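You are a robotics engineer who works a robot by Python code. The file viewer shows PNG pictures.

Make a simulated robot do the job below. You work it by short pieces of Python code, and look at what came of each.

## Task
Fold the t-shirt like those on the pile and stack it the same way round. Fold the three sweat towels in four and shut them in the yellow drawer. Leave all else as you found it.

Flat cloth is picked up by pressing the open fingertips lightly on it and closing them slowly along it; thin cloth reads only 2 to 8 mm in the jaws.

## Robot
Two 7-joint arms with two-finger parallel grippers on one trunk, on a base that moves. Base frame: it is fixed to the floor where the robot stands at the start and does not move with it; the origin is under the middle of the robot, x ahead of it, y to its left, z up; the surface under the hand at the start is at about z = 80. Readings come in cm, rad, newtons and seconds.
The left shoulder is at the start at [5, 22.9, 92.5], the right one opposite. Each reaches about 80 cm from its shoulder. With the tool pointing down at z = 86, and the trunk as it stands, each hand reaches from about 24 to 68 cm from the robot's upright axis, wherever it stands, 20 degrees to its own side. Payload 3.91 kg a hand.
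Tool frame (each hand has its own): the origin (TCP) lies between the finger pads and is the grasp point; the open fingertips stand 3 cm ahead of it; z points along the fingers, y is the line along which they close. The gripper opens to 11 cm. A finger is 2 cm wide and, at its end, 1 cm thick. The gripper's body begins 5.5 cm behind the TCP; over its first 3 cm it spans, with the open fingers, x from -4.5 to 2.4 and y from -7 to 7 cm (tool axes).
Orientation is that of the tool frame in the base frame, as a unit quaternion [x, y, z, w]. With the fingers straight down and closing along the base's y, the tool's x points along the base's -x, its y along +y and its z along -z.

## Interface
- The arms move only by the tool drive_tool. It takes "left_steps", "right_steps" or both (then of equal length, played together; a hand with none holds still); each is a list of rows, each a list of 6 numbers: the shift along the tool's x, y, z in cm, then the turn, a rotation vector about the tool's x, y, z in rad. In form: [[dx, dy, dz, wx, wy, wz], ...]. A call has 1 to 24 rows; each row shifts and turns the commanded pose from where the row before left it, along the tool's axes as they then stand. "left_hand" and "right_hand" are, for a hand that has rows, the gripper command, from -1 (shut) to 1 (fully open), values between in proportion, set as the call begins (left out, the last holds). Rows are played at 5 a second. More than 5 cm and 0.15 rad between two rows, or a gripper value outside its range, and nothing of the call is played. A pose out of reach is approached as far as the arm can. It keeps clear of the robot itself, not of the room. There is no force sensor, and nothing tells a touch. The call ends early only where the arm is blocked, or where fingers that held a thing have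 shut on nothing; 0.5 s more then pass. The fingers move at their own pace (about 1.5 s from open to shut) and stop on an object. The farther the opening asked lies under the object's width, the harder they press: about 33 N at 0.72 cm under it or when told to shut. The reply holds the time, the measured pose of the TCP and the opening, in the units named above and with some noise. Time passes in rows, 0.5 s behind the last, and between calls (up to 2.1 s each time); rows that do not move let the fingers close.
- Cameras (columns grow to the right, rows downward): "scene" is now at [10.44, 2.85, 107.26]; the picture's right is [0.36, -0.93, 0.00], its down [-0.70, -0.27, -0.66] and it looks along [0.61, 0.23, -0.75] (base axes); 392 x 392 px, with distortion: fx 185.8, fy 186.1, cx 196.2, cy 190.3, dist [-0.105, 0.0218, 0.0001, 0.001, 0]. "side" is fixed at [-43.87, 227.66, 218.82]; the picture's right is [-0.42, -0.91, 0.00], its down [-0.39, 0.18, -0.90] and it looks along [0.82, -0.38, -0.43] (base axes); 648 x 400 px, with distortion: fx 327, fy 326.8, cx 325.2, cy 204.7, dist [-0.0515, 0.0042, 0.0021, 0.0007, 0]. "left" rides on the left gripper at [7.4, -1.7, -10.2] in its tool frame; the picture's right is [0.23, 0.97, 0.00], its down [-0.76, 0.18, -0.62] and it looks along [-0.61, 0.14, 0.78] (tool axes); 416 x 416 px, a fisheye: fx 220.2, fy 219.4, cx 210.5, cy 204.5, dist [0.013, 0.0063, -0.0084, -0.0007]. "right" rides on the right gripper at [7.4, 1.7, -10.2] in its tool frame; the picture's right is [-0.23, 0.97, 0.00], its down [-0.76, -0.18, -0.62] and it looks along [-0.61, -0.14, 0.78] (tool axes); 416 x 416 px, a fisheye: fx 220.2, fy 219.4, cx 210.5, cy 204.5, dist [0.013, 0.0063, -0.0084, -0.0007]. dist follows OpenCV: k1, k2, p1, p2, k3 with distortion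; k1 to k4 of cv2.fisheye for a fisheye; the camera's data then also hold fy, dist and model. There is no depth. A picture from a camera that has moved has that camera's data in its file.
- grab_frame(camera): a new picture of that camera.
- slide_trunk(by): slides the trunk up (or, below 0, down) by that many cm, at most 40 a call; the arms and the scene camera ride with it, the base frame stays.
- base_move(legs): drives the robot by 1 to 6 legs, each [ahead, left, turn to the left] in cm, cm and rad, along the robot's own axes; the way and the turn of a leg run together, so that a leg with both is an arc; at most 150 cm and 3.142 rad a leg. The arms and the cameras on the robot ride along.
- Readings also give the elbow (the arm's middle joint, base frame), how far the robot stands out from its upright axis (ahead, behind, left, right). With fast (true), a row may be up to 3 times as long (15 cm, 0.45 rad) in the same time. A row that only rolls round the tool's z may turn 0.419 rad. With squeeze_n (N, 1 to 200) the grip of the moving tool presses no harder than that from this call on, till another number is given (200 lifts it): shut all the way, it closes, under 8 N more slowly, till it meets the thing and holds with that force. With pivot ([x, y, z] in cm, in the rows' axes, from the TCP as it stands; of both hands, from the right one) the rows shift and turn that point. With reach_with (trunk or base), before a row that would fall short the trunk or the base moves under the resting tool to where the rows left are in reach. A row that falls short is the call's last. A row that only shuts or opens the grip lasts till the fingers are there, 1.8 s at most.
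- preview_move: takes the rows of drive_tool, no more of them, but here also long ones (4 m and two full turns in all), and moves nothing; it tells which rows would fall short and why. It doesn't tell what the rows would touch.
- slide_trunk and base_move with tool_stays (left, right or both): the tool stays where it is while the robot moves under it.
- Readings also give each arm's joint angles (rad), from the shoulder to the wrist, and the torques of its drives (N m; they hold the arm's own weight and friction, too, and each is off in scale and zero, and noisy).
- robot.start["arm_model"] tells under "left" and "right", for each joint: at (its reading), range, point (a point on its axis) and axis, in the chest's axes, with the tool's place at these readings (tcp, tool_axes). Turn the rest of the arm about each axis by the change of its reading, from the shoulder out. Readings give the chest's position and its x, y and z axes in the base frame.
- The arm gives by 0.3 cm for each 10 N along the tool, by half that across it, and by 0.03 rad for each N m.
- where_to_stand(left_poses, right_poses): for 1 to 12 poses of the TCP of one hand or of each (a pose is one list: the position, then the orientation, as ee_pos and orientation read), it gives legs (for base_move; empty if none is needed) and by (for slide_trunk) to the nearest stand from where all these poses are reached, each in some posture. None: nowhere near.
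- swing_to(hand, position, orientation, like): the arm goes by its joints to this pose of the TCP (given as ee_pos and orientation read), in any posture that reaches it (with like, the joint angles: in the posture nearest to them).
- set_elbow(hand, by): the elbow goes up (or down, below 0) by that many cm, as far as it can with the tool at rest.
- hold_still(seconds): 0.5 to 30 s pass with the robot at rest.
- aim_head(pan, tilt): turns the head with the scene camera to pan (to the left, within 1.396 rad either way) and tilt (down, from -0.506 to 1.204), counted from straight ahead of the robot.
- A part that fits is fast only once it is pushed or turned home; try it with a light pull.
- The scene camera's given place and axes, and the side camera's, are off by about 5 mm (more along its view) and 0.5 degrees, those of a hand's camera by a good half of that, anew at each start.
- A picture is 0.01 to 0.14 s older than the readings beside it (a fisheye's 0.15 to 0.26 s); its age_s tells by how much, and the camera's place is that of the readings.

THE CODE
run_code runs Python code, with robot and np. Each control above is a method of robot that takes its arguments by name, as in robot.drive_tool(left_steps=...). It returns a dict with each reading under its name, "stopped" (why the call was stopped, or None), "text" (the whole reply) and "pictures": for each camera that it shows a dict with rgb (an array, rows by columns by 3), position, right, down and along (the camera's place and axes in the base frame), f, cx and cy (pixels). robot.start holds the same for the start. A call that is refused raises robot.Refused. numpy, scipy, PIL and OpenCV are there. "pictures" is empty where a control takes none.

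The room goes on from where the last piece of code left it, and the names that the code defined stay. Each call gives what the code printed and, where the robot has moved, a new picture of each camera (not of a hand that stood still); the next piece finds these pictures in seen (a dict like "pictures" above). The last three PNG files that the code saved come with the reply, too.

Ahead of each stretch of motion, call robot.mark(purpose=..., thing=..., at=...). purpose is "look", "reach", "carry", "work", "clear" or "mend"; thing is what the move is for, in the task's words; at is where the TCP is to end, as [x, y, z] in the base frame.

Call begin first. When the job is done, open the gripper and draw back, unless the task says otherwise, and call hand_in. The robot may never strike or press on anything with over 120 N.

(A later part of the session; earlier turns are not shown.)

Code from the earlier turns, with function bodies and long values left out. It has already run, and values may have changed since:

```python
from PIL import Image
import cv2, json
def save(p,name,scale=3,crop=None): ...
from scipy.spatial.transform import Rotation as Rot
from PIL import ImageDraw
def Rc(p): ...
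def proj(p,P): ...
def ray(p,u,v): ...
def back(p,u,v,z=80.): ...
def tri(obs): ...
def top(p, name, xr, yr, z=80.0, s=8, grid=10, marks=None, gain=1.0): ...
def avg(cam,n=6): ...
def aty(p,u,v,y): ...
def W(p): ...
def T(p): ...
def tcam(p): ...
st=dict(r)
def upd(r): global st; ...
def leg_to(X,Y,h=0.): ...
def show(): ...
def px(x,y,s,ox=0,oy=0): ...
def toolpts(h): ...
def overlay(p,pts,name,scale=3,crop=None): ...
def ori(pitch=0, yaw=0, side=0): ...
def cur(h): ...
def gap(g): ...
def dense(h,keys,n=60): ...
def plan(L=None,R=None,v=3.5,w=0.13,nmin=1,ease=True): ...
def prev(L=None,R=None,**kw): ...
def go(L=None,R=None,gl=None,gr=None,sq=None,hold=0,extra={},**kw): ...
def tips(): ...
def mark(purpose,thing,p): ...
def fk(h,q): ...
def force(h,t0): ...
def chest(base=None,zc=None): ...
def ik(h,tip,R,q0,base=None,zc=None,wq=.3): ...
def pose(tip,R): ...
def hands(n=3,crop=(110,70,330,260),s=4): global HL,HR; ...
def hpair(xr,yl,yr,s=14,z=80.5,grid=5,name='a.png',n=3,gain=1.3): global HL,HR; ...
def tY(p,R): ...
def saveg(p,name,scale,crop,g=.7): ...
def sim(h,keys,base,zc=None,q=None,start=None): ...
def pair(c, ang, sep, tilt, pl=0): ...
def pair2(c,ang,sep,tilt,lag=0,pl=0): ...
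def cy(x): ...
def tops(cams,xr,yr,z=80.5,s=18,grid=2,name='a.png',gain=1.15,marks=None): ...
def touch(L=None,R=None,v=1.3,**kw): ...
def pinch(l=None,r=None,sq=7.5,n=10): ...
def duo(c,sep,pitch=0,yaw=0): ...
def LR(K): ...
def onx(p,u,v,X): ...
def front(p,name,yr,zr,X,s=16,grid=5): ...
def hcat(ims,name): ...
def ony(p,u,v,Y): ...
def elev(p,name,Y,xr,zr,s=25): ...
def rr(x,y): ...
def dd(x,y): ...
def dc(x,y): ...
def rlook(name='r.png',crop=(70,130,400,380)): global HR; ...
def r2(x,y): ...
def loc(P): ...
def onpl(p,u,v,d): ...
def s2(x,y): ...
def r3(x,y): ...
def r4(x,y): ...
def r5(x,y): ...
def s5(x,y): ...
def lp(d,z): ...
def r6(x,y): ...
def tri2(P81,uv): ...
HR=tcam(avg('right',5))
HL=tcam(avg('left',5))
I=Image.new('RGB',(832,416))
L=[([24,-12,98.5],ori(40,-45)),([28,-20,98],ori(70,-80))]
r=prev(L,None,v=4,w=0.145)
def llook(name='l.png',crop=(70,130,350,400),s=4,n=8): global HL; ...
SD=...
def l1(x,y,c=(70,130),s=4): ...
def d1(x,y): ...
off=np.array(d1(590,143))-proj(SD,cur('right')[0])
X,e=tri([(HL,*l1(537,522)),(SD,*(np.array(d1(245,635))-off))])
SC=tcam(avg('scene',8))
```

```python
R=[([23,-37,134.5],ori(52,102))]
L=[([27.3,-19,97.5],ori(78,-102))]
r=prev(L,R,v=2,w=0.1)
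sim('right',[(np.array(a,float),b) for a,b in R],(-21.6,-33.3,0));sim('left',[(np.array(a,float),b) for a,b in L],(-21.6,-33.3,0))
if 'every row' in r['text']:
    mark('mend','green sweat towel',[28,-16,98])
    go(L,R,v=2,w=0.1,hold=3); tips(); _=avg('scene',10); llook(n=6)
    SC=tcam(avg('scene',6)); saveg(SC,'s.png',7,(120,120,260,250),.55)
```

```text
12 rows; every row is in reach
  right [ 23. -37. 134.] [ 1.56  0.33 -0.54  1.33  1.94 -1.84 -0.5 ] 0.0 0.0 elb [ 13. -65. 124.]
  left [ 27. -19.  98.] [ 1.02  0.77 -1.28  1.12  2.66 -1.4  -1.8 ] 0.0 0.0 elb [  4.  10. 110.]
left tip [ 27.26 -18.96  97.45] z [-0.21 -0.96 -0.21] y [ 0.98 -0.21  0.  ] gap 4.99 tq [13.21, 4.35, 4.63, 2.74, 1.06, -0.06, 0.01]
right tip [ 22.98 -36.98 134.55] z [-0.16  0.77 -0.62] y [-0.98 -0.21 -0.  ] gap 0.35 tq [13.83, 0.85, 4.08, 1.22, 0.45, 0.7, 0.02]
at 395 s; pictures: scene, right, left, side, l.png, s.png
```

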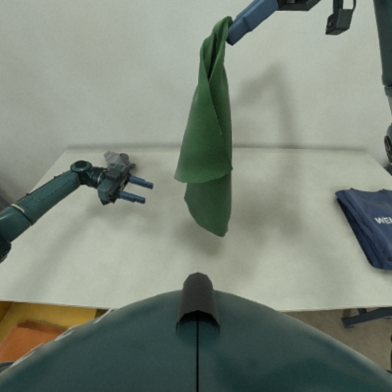

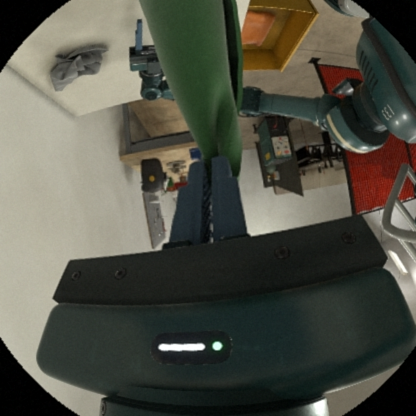

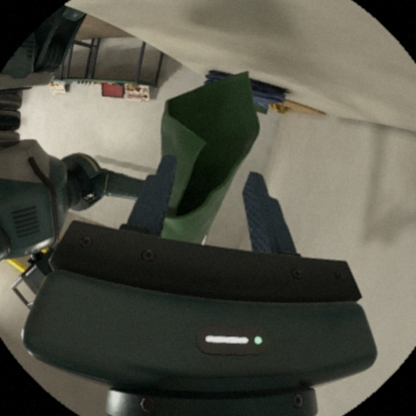

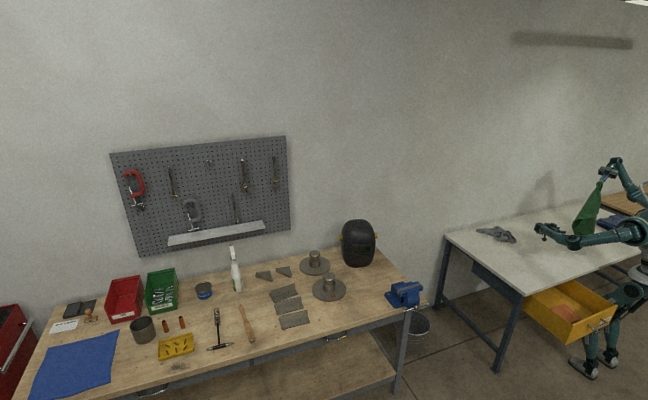

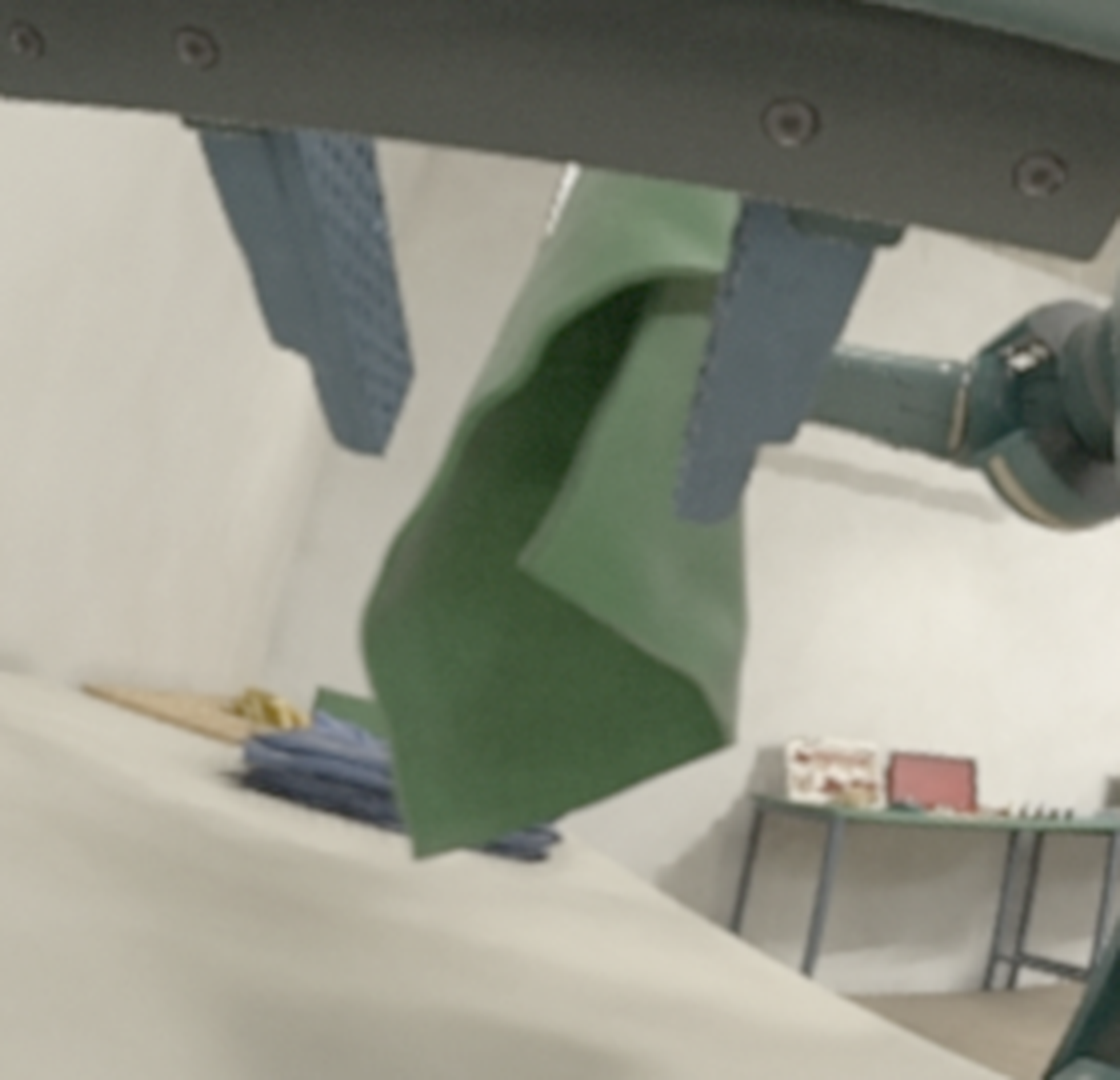

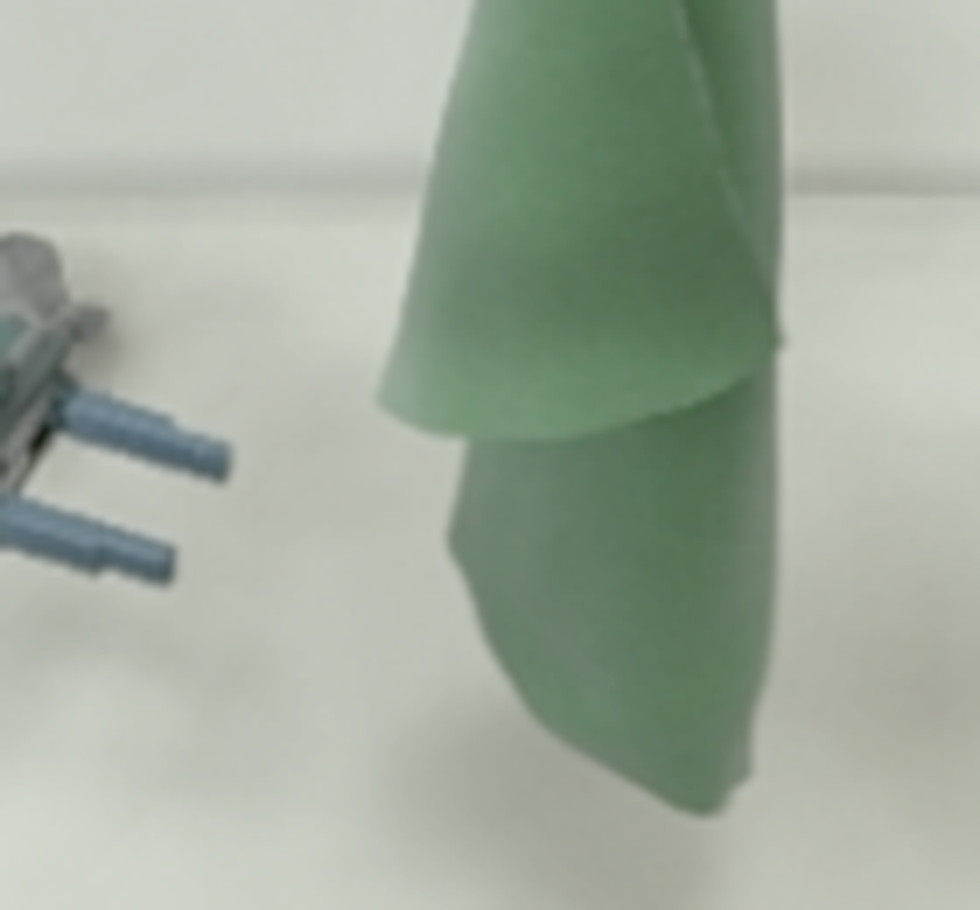

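```python
llook(n=8); SC=tcam(avg('scene',8))
def s7(x,y): return (120+x/7-.5,120+y/7-.5)
X,e=tri([(HL,*l1(520,565)),(SC,*s7(447,540))]); print('corner',X,e)
for nm,a,b in [('short edge',(690,680),(530,715)),('fold',(735,742),(705,815)),('low',(415,858),(748,775))]:
    print(nm,tri([(HL,*l1(*a)),(SC,*s7(*b))]))
print('long edge',tri([(HL,*l1(590,420)),(SC,*s7(465,445))]))
saveg(SC,'s.png',7,(120,120,260,250),.55)
```

```text
corner [ 26.0396496  -29.52747279  97.50067294] [array([-0.3, -0.4]), array([-0. , -0.2])]
short edge (array([ 19.03300522, -33.04544844,  95.49012899]), [array([-1.7, -1.6]), array([ 0.2, -1.1])])
fold (array([ 14.89802972, -39.51591544,  94.11250262]), [array([0.7, 0.5]), array([-0.2,  0.5])])
low (array([ 24.51706919, -43.52928045,  85.17594969]), [array([-7.3, -7.5]), array([ 0.7, -5.5])])
long edge (array([ 25.1193533 , -30.6070159 , 103.16169803]), [array([1.4, 2.8]), array([0.3, 1.5])])
at 395 s; pictures: l.png, s.png
```

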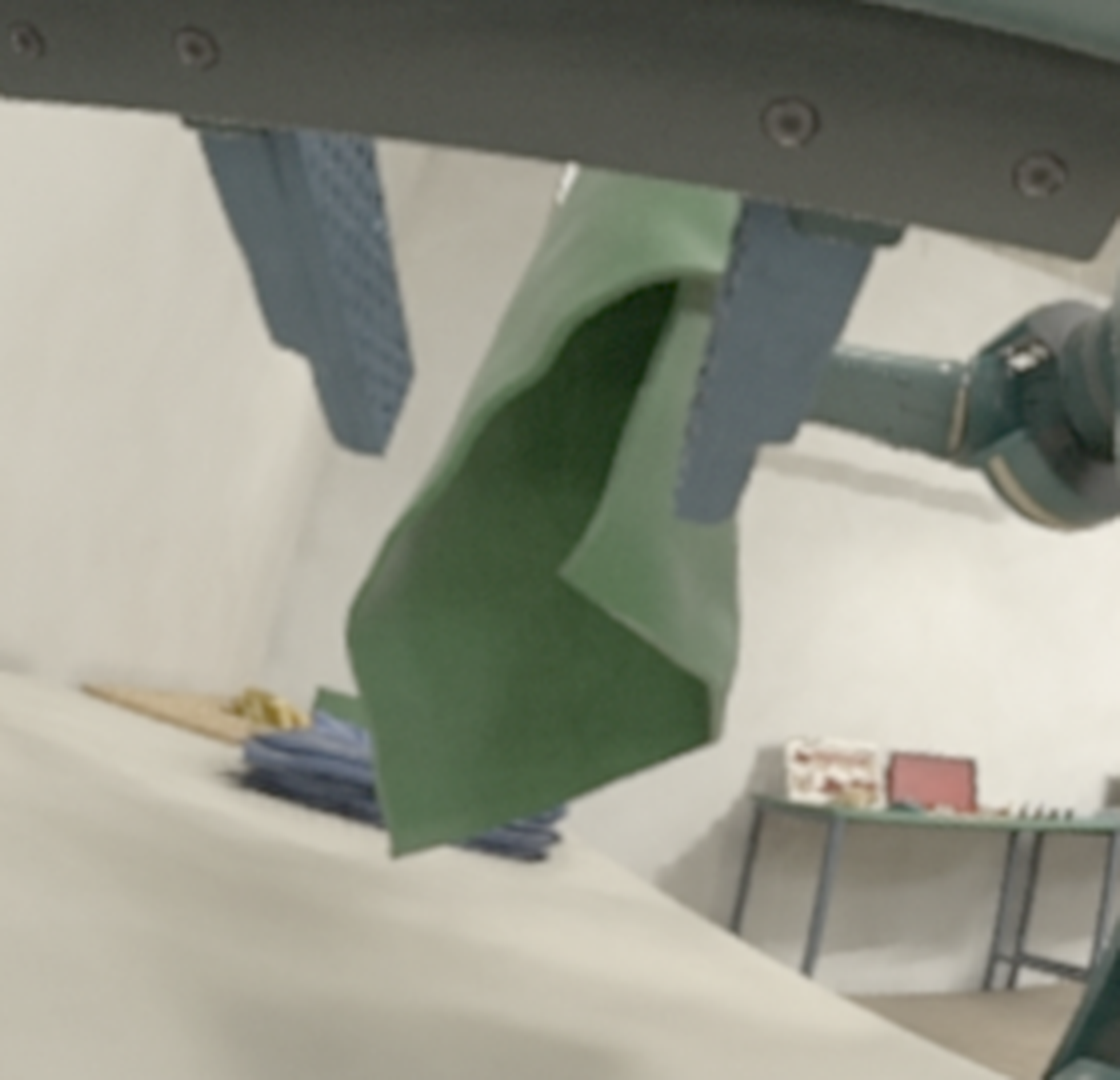

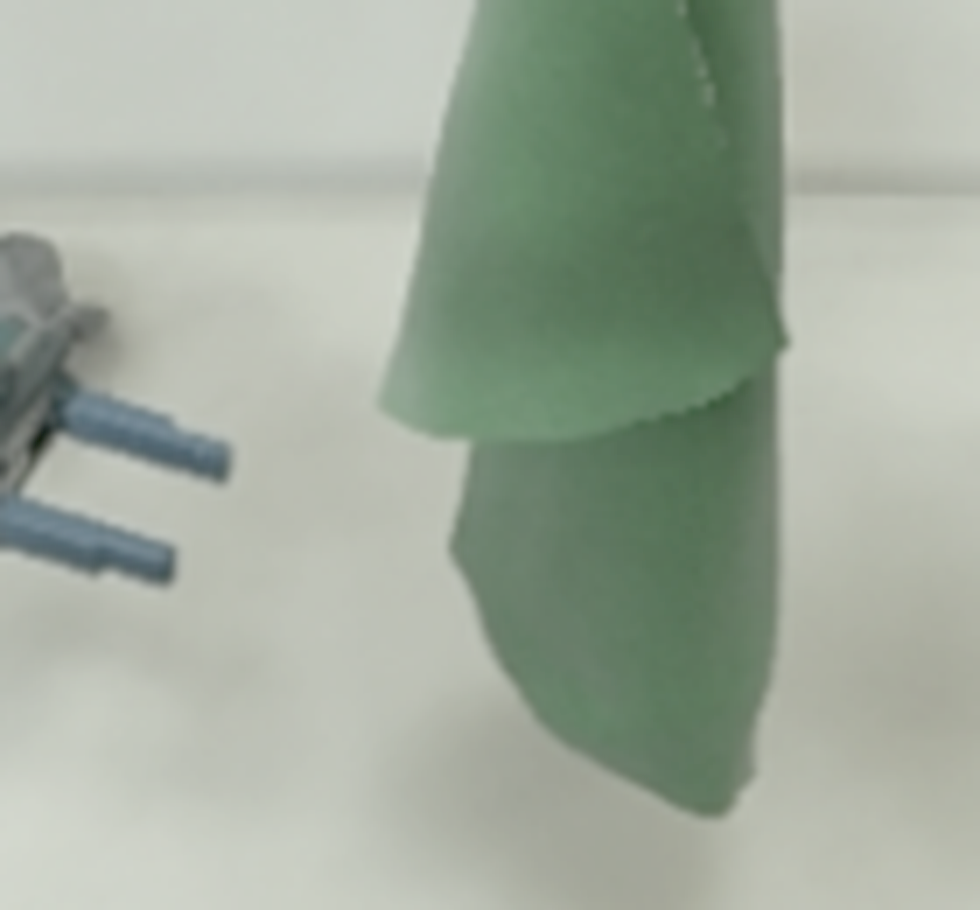

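```python
X,e=tri([(HL,*l1(560,572)),(SC,*s7(450,547))]); print('corner',X,e)
print('short edge',tri([(HL,*l1(706,682)),(SC,*s7(535,720))]))
Rl=ori(76,-114); zt=Rl[:,2]; yt=Rl[:,1]
tgt=X+2.4*zt-0.7*yt+np.array([0,0,0.8]); print(tgt, yt)
L=[(tgt-5.5*zt,Rl),(tgt,Rl)]
r=prev(L,None,v=2.2); sim('left',L,(-21.6,-33.3,0))
if 'every row' in r['text']:
    mark('mend','green sweat towel',tgt-3*zt)
    go(L,None,v=2.2); tips(); llook(crop=(110,150,310,320),s=5,n=5)
```

```text
corner [ 25.02833429 -29.71765877  97.79905691] [array([1. , 1.4]), array([0. , 0.7])]
short edge (array([ 18.53443078, -33.21139463,  95.62198212]), [array([-0.9, -0.8]), array([ 0.1, -0.6])])
[ 23.44168088 -31.56032533  98.01844436] [ 9.13545458e-01 -4.06736643e-01 -5.55111512e-17]
8 rows; every row is in reach
  left [ 26. -27.  99.] [ 1.    0.56 -1.1   1.11  2.42 -1.51 -1.65] 0.0 0.0 elb [  7.   5. 108.]
  left [ 23. -32.  98.] [ 0.96  0.52 -1.13  1.22  2.38 -1.37 -1.61] 0.0 0.0 elb [  7.   3. 107.]
left tip [ 23.44 -31.65  98.03] z [-0.39 -0.89 -0.24] y [ 0.92 -0.4  -0.  ] gap 4.99 tq [13.31, 1.92, 4.95, 3.18, 0.97, 0.02, 0.01]
right tip [ 22.99 -36.98 134.55] z [-0.16  0.77 -0.62] y [-0.98 -0.2  -0.  ] gap 0.35 tq [13.55, -0.34, 4.36, 0.94, 0.56, 0.66, -0.07]
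at 397 s; pictures: scene, left, side, l.png
```

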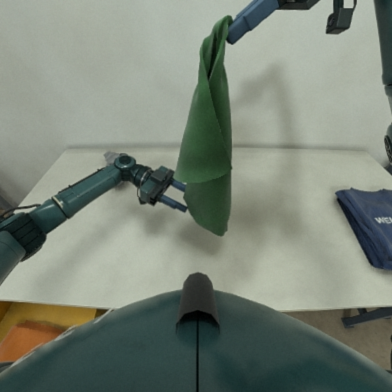

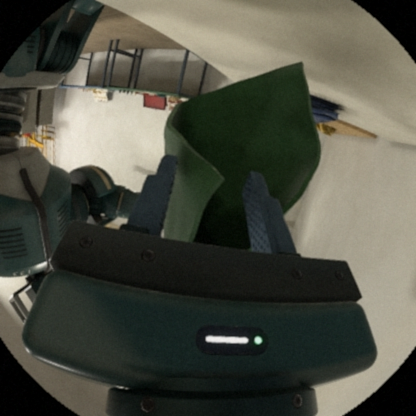

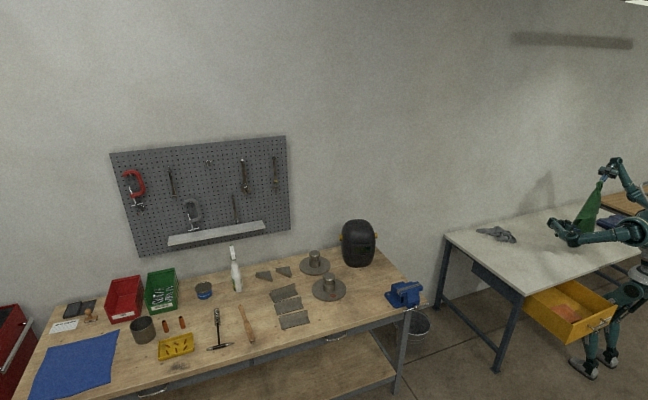

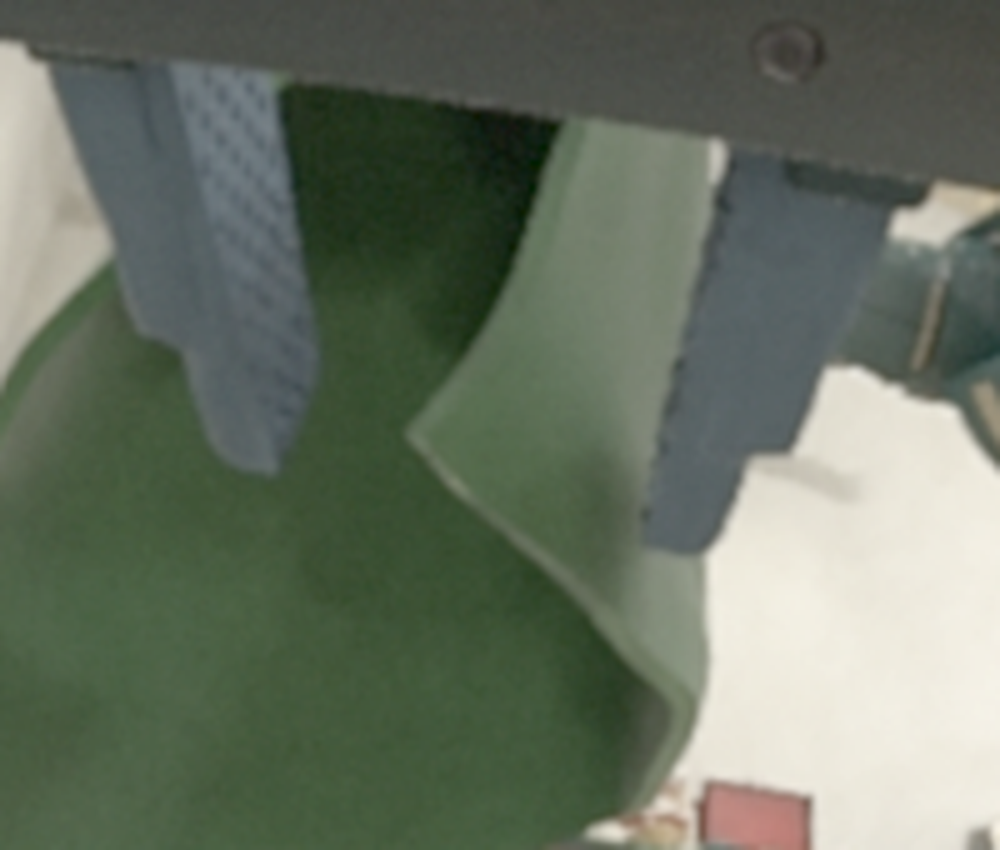

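```python
upd(robot.drive_tool(left_steps=[[0,-0.15,0,0,0,0]]*4+[[0]*6]*3,left_hand=-1,squeeze_n=25)); print(st['left_finger_gap'])
L=[([21,-24,101],ori(62,-105)),([21,-16,108],ori(35,-95)),([22,-13,113],ori(12,-90))]
R=[([24,-41,131],ori(46,92)),([24,-49,123],ori(30,85)),([22,-52.5,113.5],ori(12,90))]
r=prev(L,R,v=3)
sim('left',[(np.array(a,float),b) for a,b in L],(-21.6,-33.3,0)); sim('right',[(np.array(a,float),b) for a,b in R],(-21.6,-33.3,0))
if 'every row' in r['text'] and st['left_finger_gap']>0.2:
    mark('mend','green sweat towel',[22,-12.4,116])
    go(L,R,v=3,hold=2); tips()
    SC=tcam(avg('scene',6)); saveg(SC,'s.png',4,(70,60,330,280),.6); hands(3,(60,0,356,260),2.5)
```

```text
0.3
12 rows; every row is in reach
  left [ 21. -24. 101.] [ 0.98  0.88 -1.09  1.65  2.24 -1.22 -1.33] 0.0 0.0 elb [  2.  12. 111.]
  left [ 21. -16. 108.] [ 1.29  1.04 -1.09  1.87  1.97 -1.43 -0.85] 0.0 0.0 elb [  0.  16. 118.]
  left [ 22. -13. 113.] [ 1.58  0.9  -1.17  1.82  1.81 -1.79 -0.59] 0.0 0.0 elb [  4.  13. 123.]
  right [ 24. -41. 131.] [ 1.57  0.53 -0.7   1.48  1.96 -1.75 -0.44] 0.0 0.0 elb [ 11. -71. 124.]
  right [ 24. -49. 123.] [ 1.5   0.73 -0.77  1.64  1.86 -1.86 -0.45] 0.0 0.0 elb [  8. -76. 122.]
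  right [ 22. -52. 114.] [ 1.4   0.8  -0.92  1.81  1.71 -1.94 -0.53] 0.0 0.0 elb [  6. -77. 119.]
left tip [ 22.   -12.97 113.09] z [ 0.   -0.2  -0.98] y [ 1. -0.  0.] gap 0.28 tq [11.21, 0.32, 5.59, -0.45, 0.2, 0.25, 0.03]
right tip [ 21.97 -52.47 113.44] z [-0.    0.21 -0.98] y [-1. -0.  0.] gap 0.35 tq [12.09, -0.22, 6.04, -0.9, 0.14, 0.06, -0.01]
at 404 s; pictures: scene, right, left, side, s.png, hands.png
```

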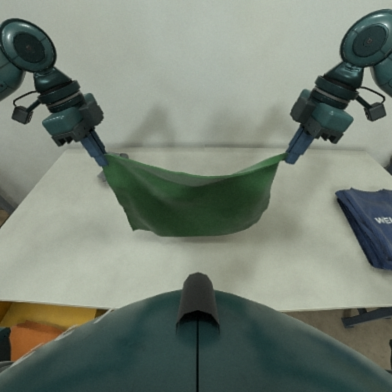

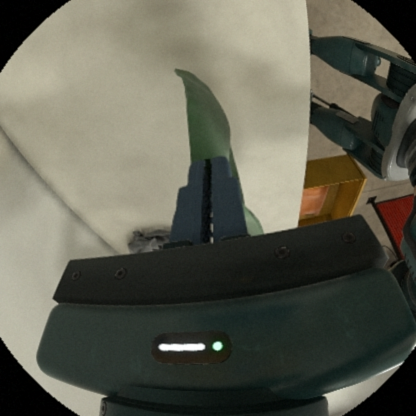

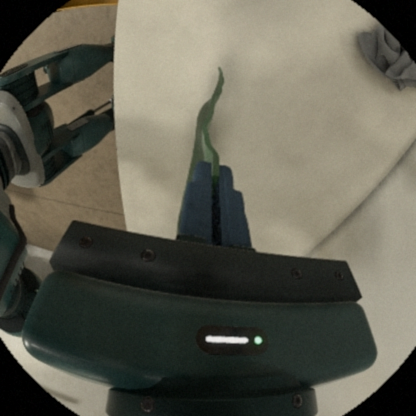

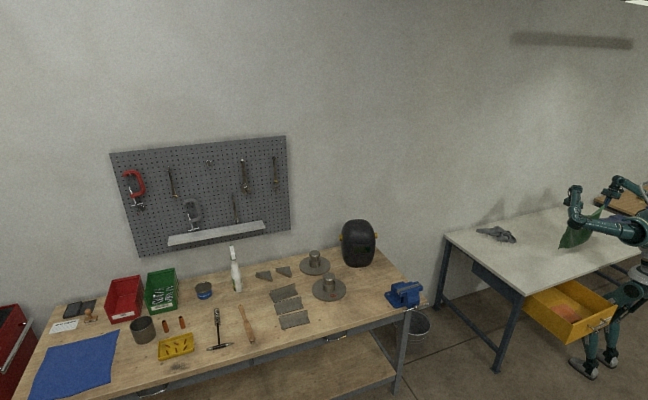

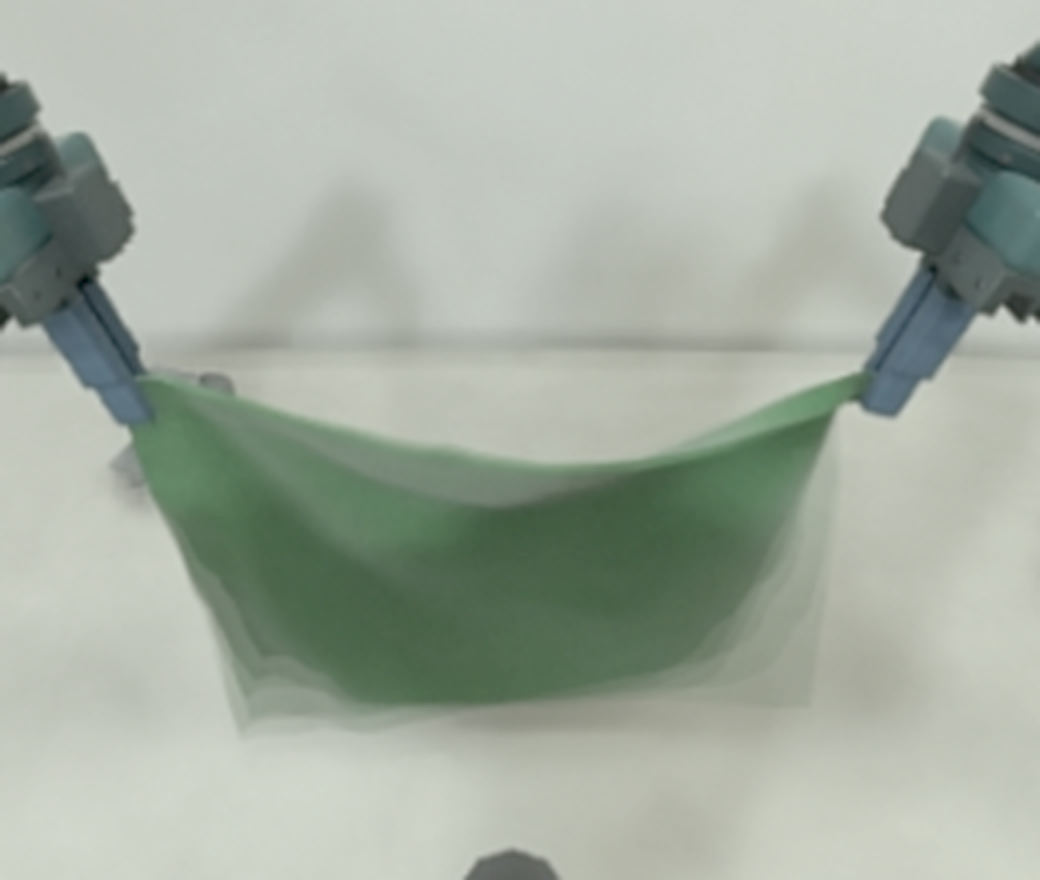

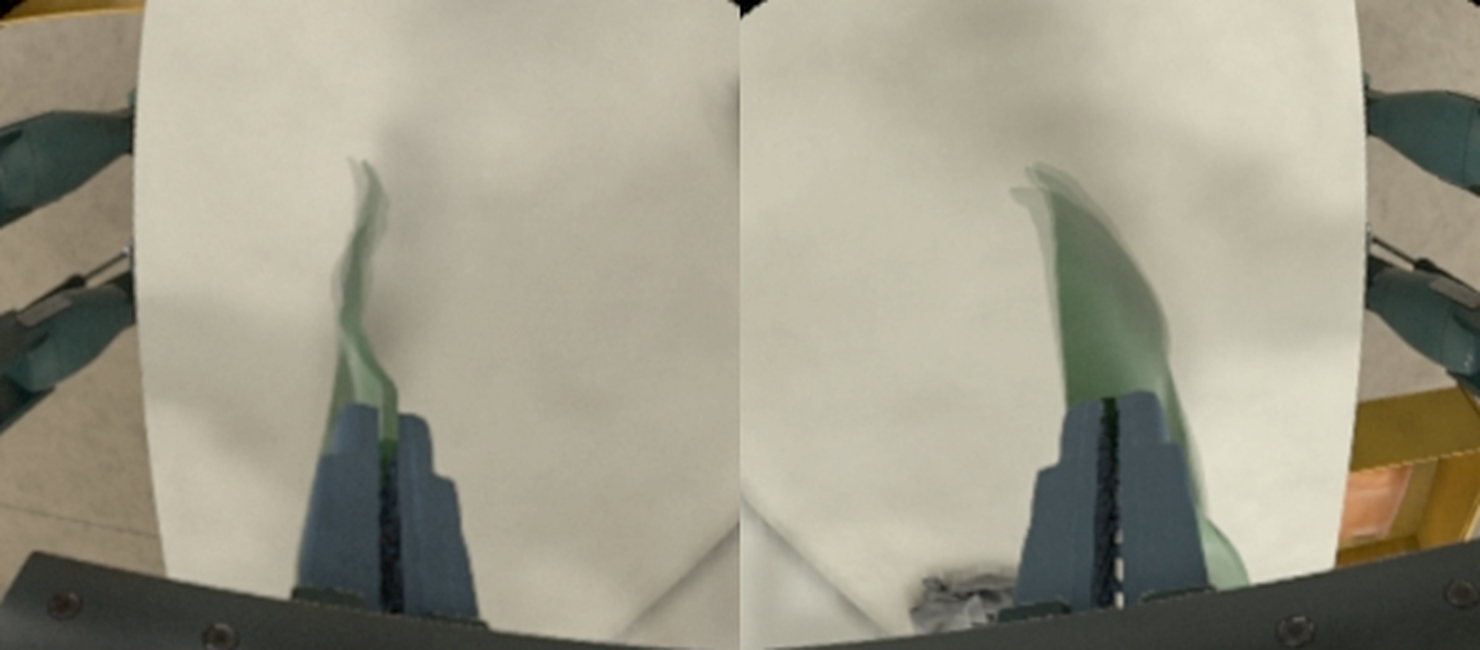

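```python
t0={h:st[h+'_joint torques'] for h in ('left','right')}
mark('work','green sweat towel',[20,-11.2,115])
go([([20,-11.8,112],ori(10,-90))],[([20,-53.8,112],ori(10,90))],v=1.2,hold=2); tips()
print(force('left',t0['left']),force('right',t0['right']))
_=avg('scene',10); SC=tcam(avg('scene',6)); saveg(SC,'s.png',4,(70,60,330,280),.6); hands(3,(60,0,356,260),2.5)
def front2(p,X,yr,zr,s=18,name='a.png'):
    H=int((zr[1]-zr[0])*s); Wd=int((yr[1]-yr[0])*s)
    Z=zr[1]-(np.arange(H)+.5)/s; Y=yr[1]-(np.arange(Wd)+.5)/s
    P=np.stack([np.full((H,Wd),X),np.repeat(Y[None],H,0),np.repeat(Z[:,None],Wd,1)],-1)
    uv=proj(p,P).astype(np.float32); im=cv2.remap(p['rgb'],uv[...,0],uv[...,1],cv2.INTER_CUBIC)
    I=Image.fromarray((255*(im/255.)**.6).astype(np.uint8)); D=ImageDraw.Draw(I,'RGBA')
    for y in range(int(yr[0]),int(yr[1])+1,2): D.line([((yr[1]-y)*s,0),((yr[1]-y)*s,H)],fill=(255,255,0,70)); D.text(((yr[1]-y)*s+2,2),str(y),fill=(255,0,0,255))
    for z in range(int(zr[0]),int(zr[1])+1,2): D.line([(0,(zr[1]-z)*s),(Wd,(zr[1]-z)*s)],fill=(255,255,0,70)); D.text((2,(zr[1]-z)*s),str(z),fill=(255,0,0,255))
    I.save(name)
front2(SC,20,(-62,-4),(76,118))
```

```text
left tip [ 20.02 -11.87 111.97] z [-0.   -0.18 -0.98] y [ 1.  0. -0.] gap 0.28 tq [10.4, 1.03, 5.46, -0.69, -0.04, 0.0, 0.04]
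right tip [ 19.94 -53.73 112.02] z [ 0.    0.18 -0.98] y [-1.  0. -0.] gap 0.35 tq [10.85, 1.52, 5.18, -0.83, 0.01, -0.07, -0.04]
[-0.4 -1.7  1.4] [0.7 3.4 2.7]
at 407 s; pictures: scene, right, left, side, s.png, hands.png, a.png
```

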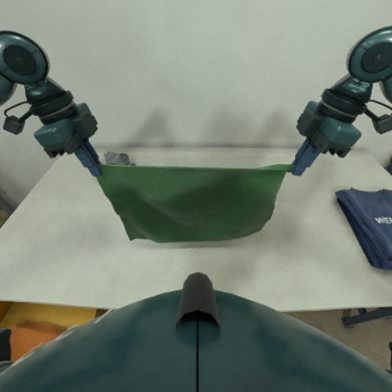

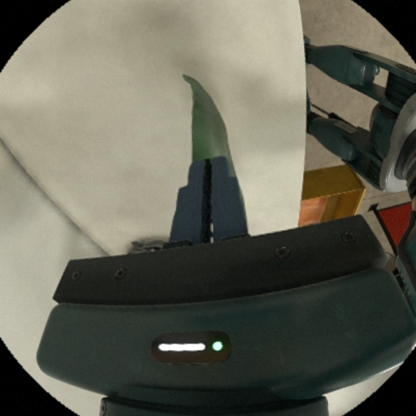

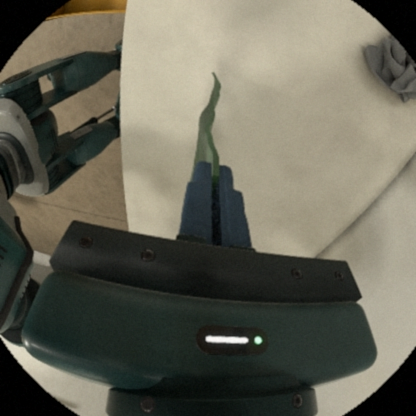

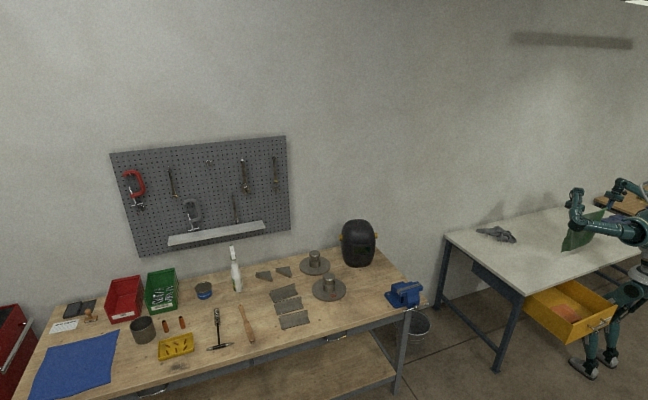

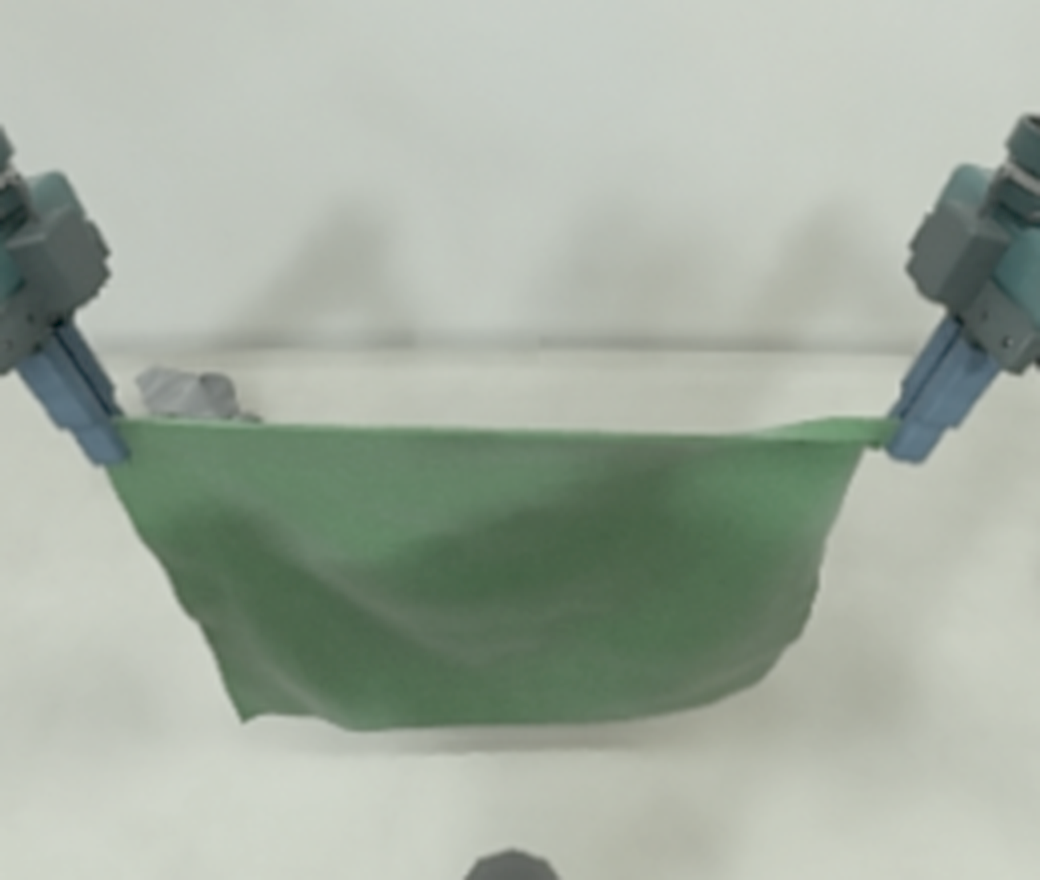

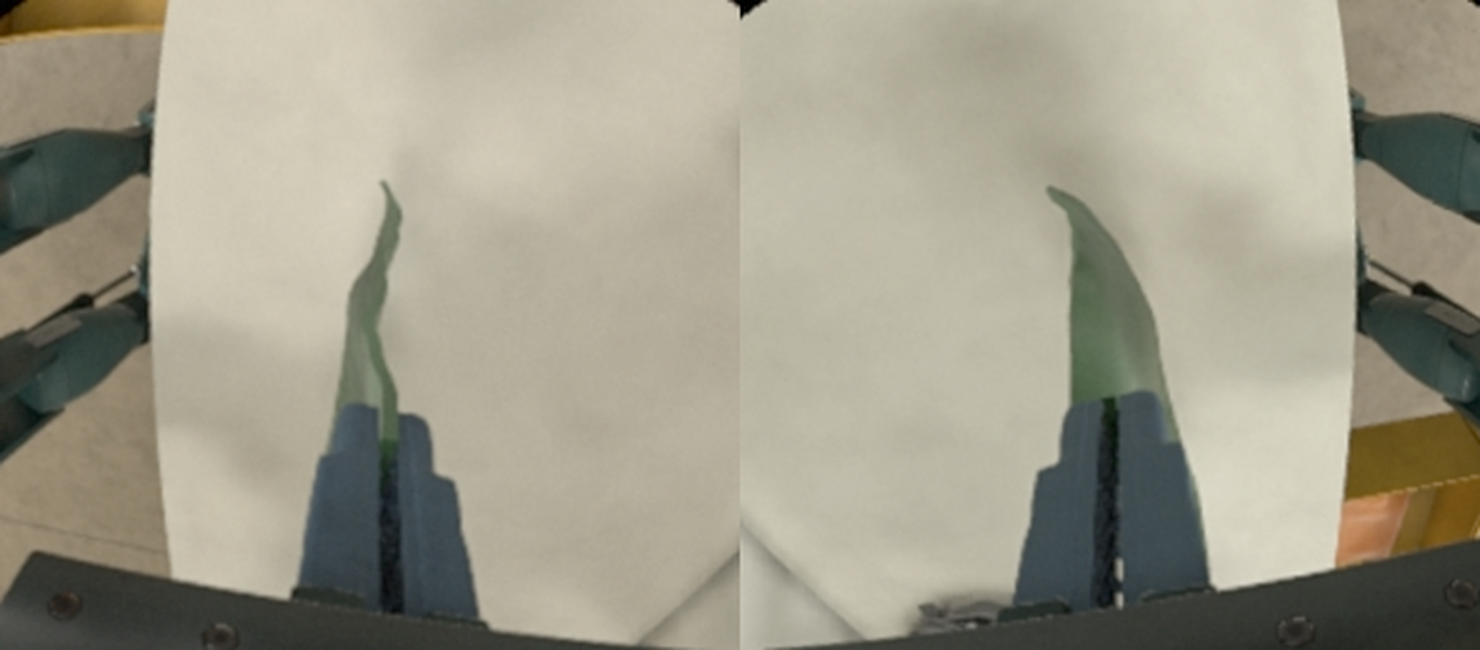

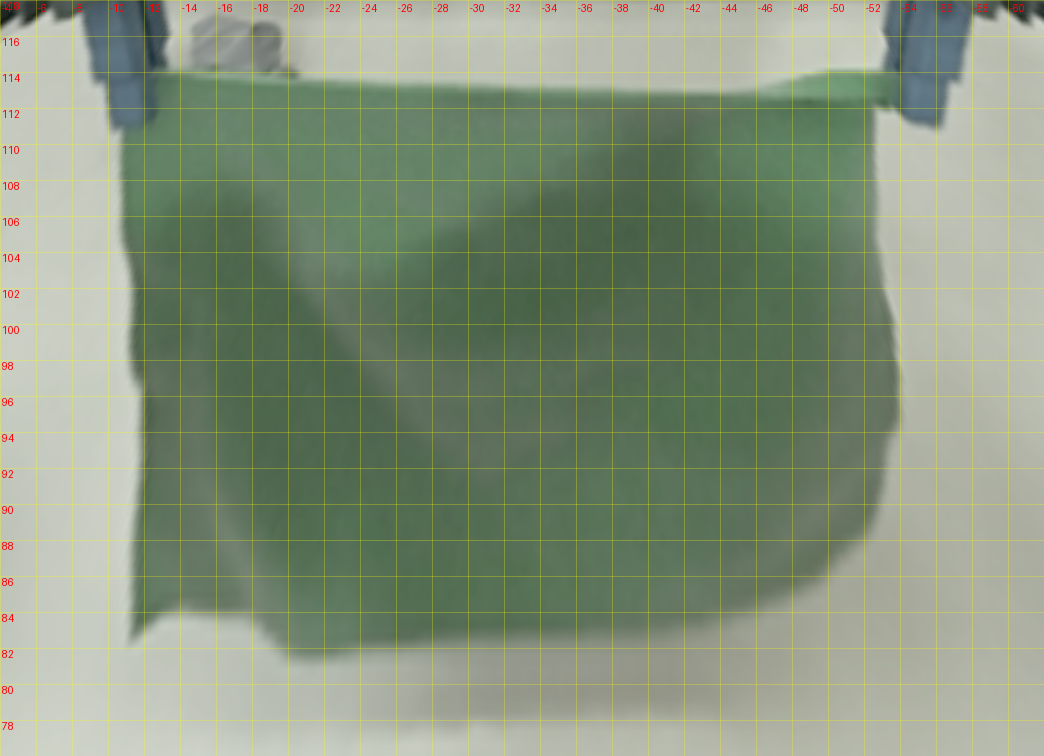

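```python
def LRz(K,yl=-11.95,yr=-53.65,dz=1.2,pit=10):
    L=[([x,yl,z],ori(pit,-90) if s==0 else Rot.from_euler('y',-s,degrees=True).as_matrix()@ori(pit,-90)) for x,z,s in K]
    R=[([x,yr,z+dz],ori(pit,90) if s==0 else Rot.from_euler('y',-s,degrees=True).as_matrix()@ori(pit,90)) for x,z,s in K]
    return L,R
L,R=LRz([(31,110.3,8)])
L2,R2=LRz([(29.3,107,10),(24.5,103,10),(18,97.5,8),(12.5,94.8,4)])
r=prev(L+L2,R+R2,v=2.6)
if 'every row' in r['text']:
    mark('work','green sweat towel',[12.3,-11.5,97.8])
    go(L,R,v=2.2,hold=2); go(L2,R2,v=2.4); tips()
    SC=tcam(avg('scene',6)); saveg(SC,'s.png',4,(60,100,340,310),.6)
    hpair((6,38),(-26,2),(-66,-38),s=22,z=80.3,grid=2)
```

```text
15 rows; every row is in reach
left tip [ 12.42 -12.05  94.81] z [ 0.07 -0.18 -0.98] y [1.   0.   0.07] gap 0.28 tq [8.35, 2.58, 4.89, 0.8, 0.11, -0.04, 0.02]
right tip [ 12.43 -53.64  95.99] z [ 0.07  0.17 -0.98] y [-1.    0.   -0.07] gap 0.35 tq [8.52, 2.83, 4.84, 0.43, 0.02, -0.03, -0.02]
at 412 s; pictures: scene, right, left, side, s.png, a.png
```

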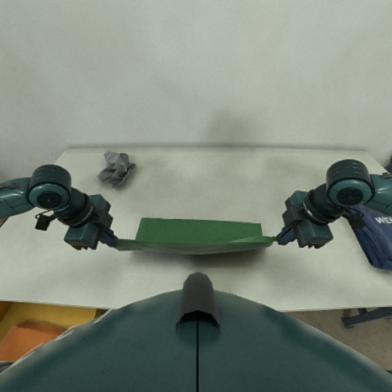

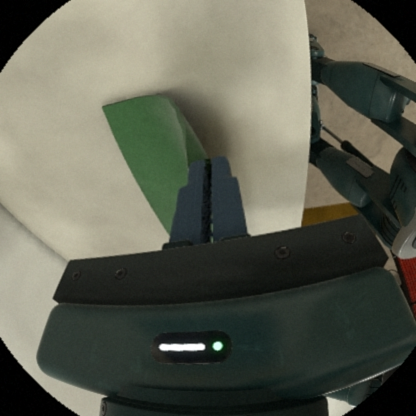

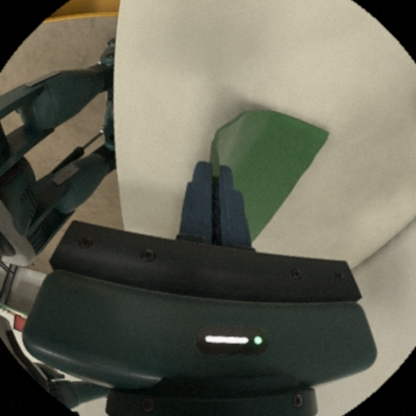

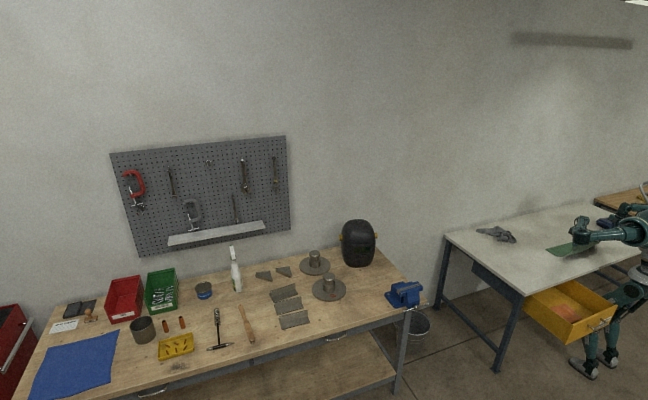

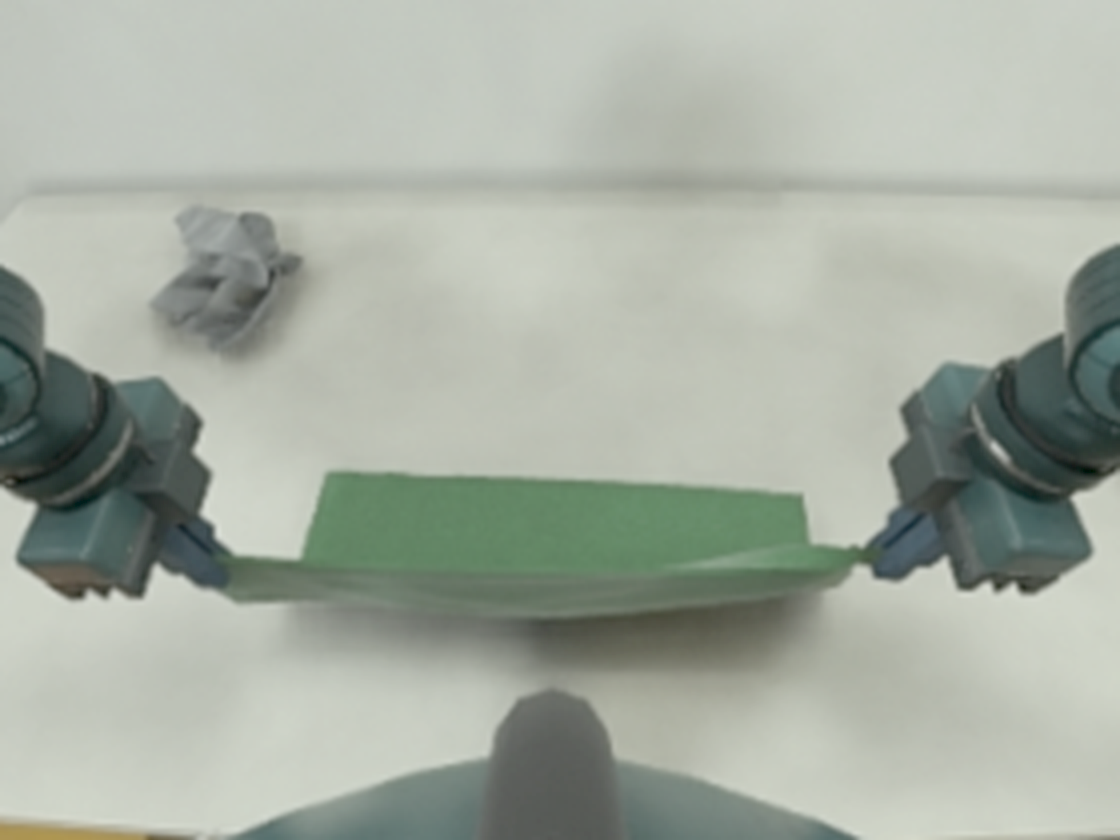

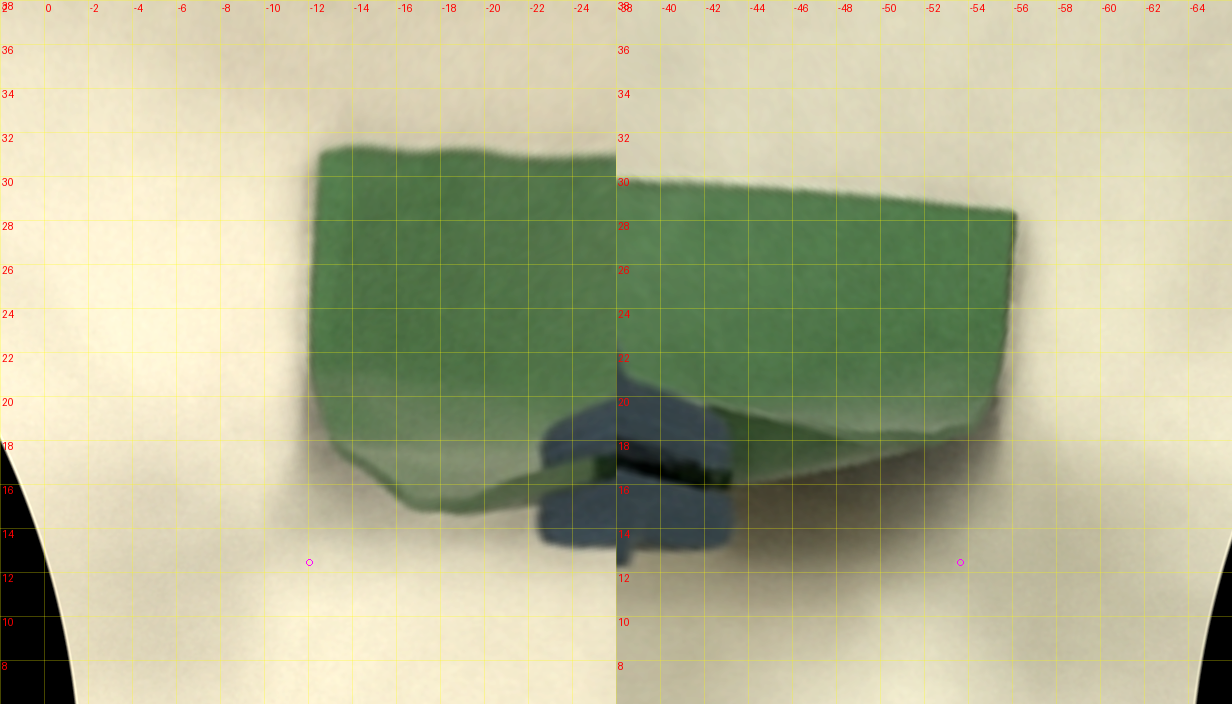

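```python
def oY(s,R): return Rot.from_euler('y',s,degrees=True).as_matrix()@R
def oZ(a,R): return Rot.from_euler('z',a,degrees=True).as_matrix()@R
Ls=[([17,-12.4,93.8],4,-1),([22,-12.9,91],12,-2),([26,-13.2,86.7],20,-3),([28.3,-13.4,82.6],25,-3.5)]
Rs=[([16.3,-54.0,94.8],4,-1),([21,-54.5,91.8],12,-2),([25,-54.8,87],20,-3),([27.3,-55.0,82.3],25,-3.5)]
L=[(p,oZ(a,oY(s,ori(10,-90)))) for p,s,a in Ls]; R=[(p,oZ(a,oY(s,ori(10,90)))) for p,s,a in Rs]
print(L[-1][1][:,2])
r=prev(L,R,v=2.4)
if 'every row' in r['text']:
    mark('work','green sweat towel',[29.5,-13,85.3])
    go(L,R,v=2.4); tips()
    hands(4,(90,60,326,240),3.2)
    SC=tcam(avg('scene',6)); tops([SC],(8,40),(-64,-4),z=80.8,s=20,grid=2,gain=1.3)
```

```text
[-0.42602242 -0.14791602 -0.89253894]
11 rows; every row is in reach
left tip [ 28.36 -13.28  82.6 ] z [-0.43 -0.14 -0.89] y [ 0.9  -0.06 -0.42] gap 0.28 tq [15.41, 2.05, 3.31, 1.05, 0.06, -0.4, 0.07]
right tip [ 27.38 -55.07  82.37] z [-0.4   0.19 -0.89] y [-0.91  0.05  0.42] gap 0.35 tq [14.35, 1.87, 3.32, 0.86, -0.01, -0.37, 0.02]
at 415 s; pictures: scene, right, left, side, hands.png, a.png
```

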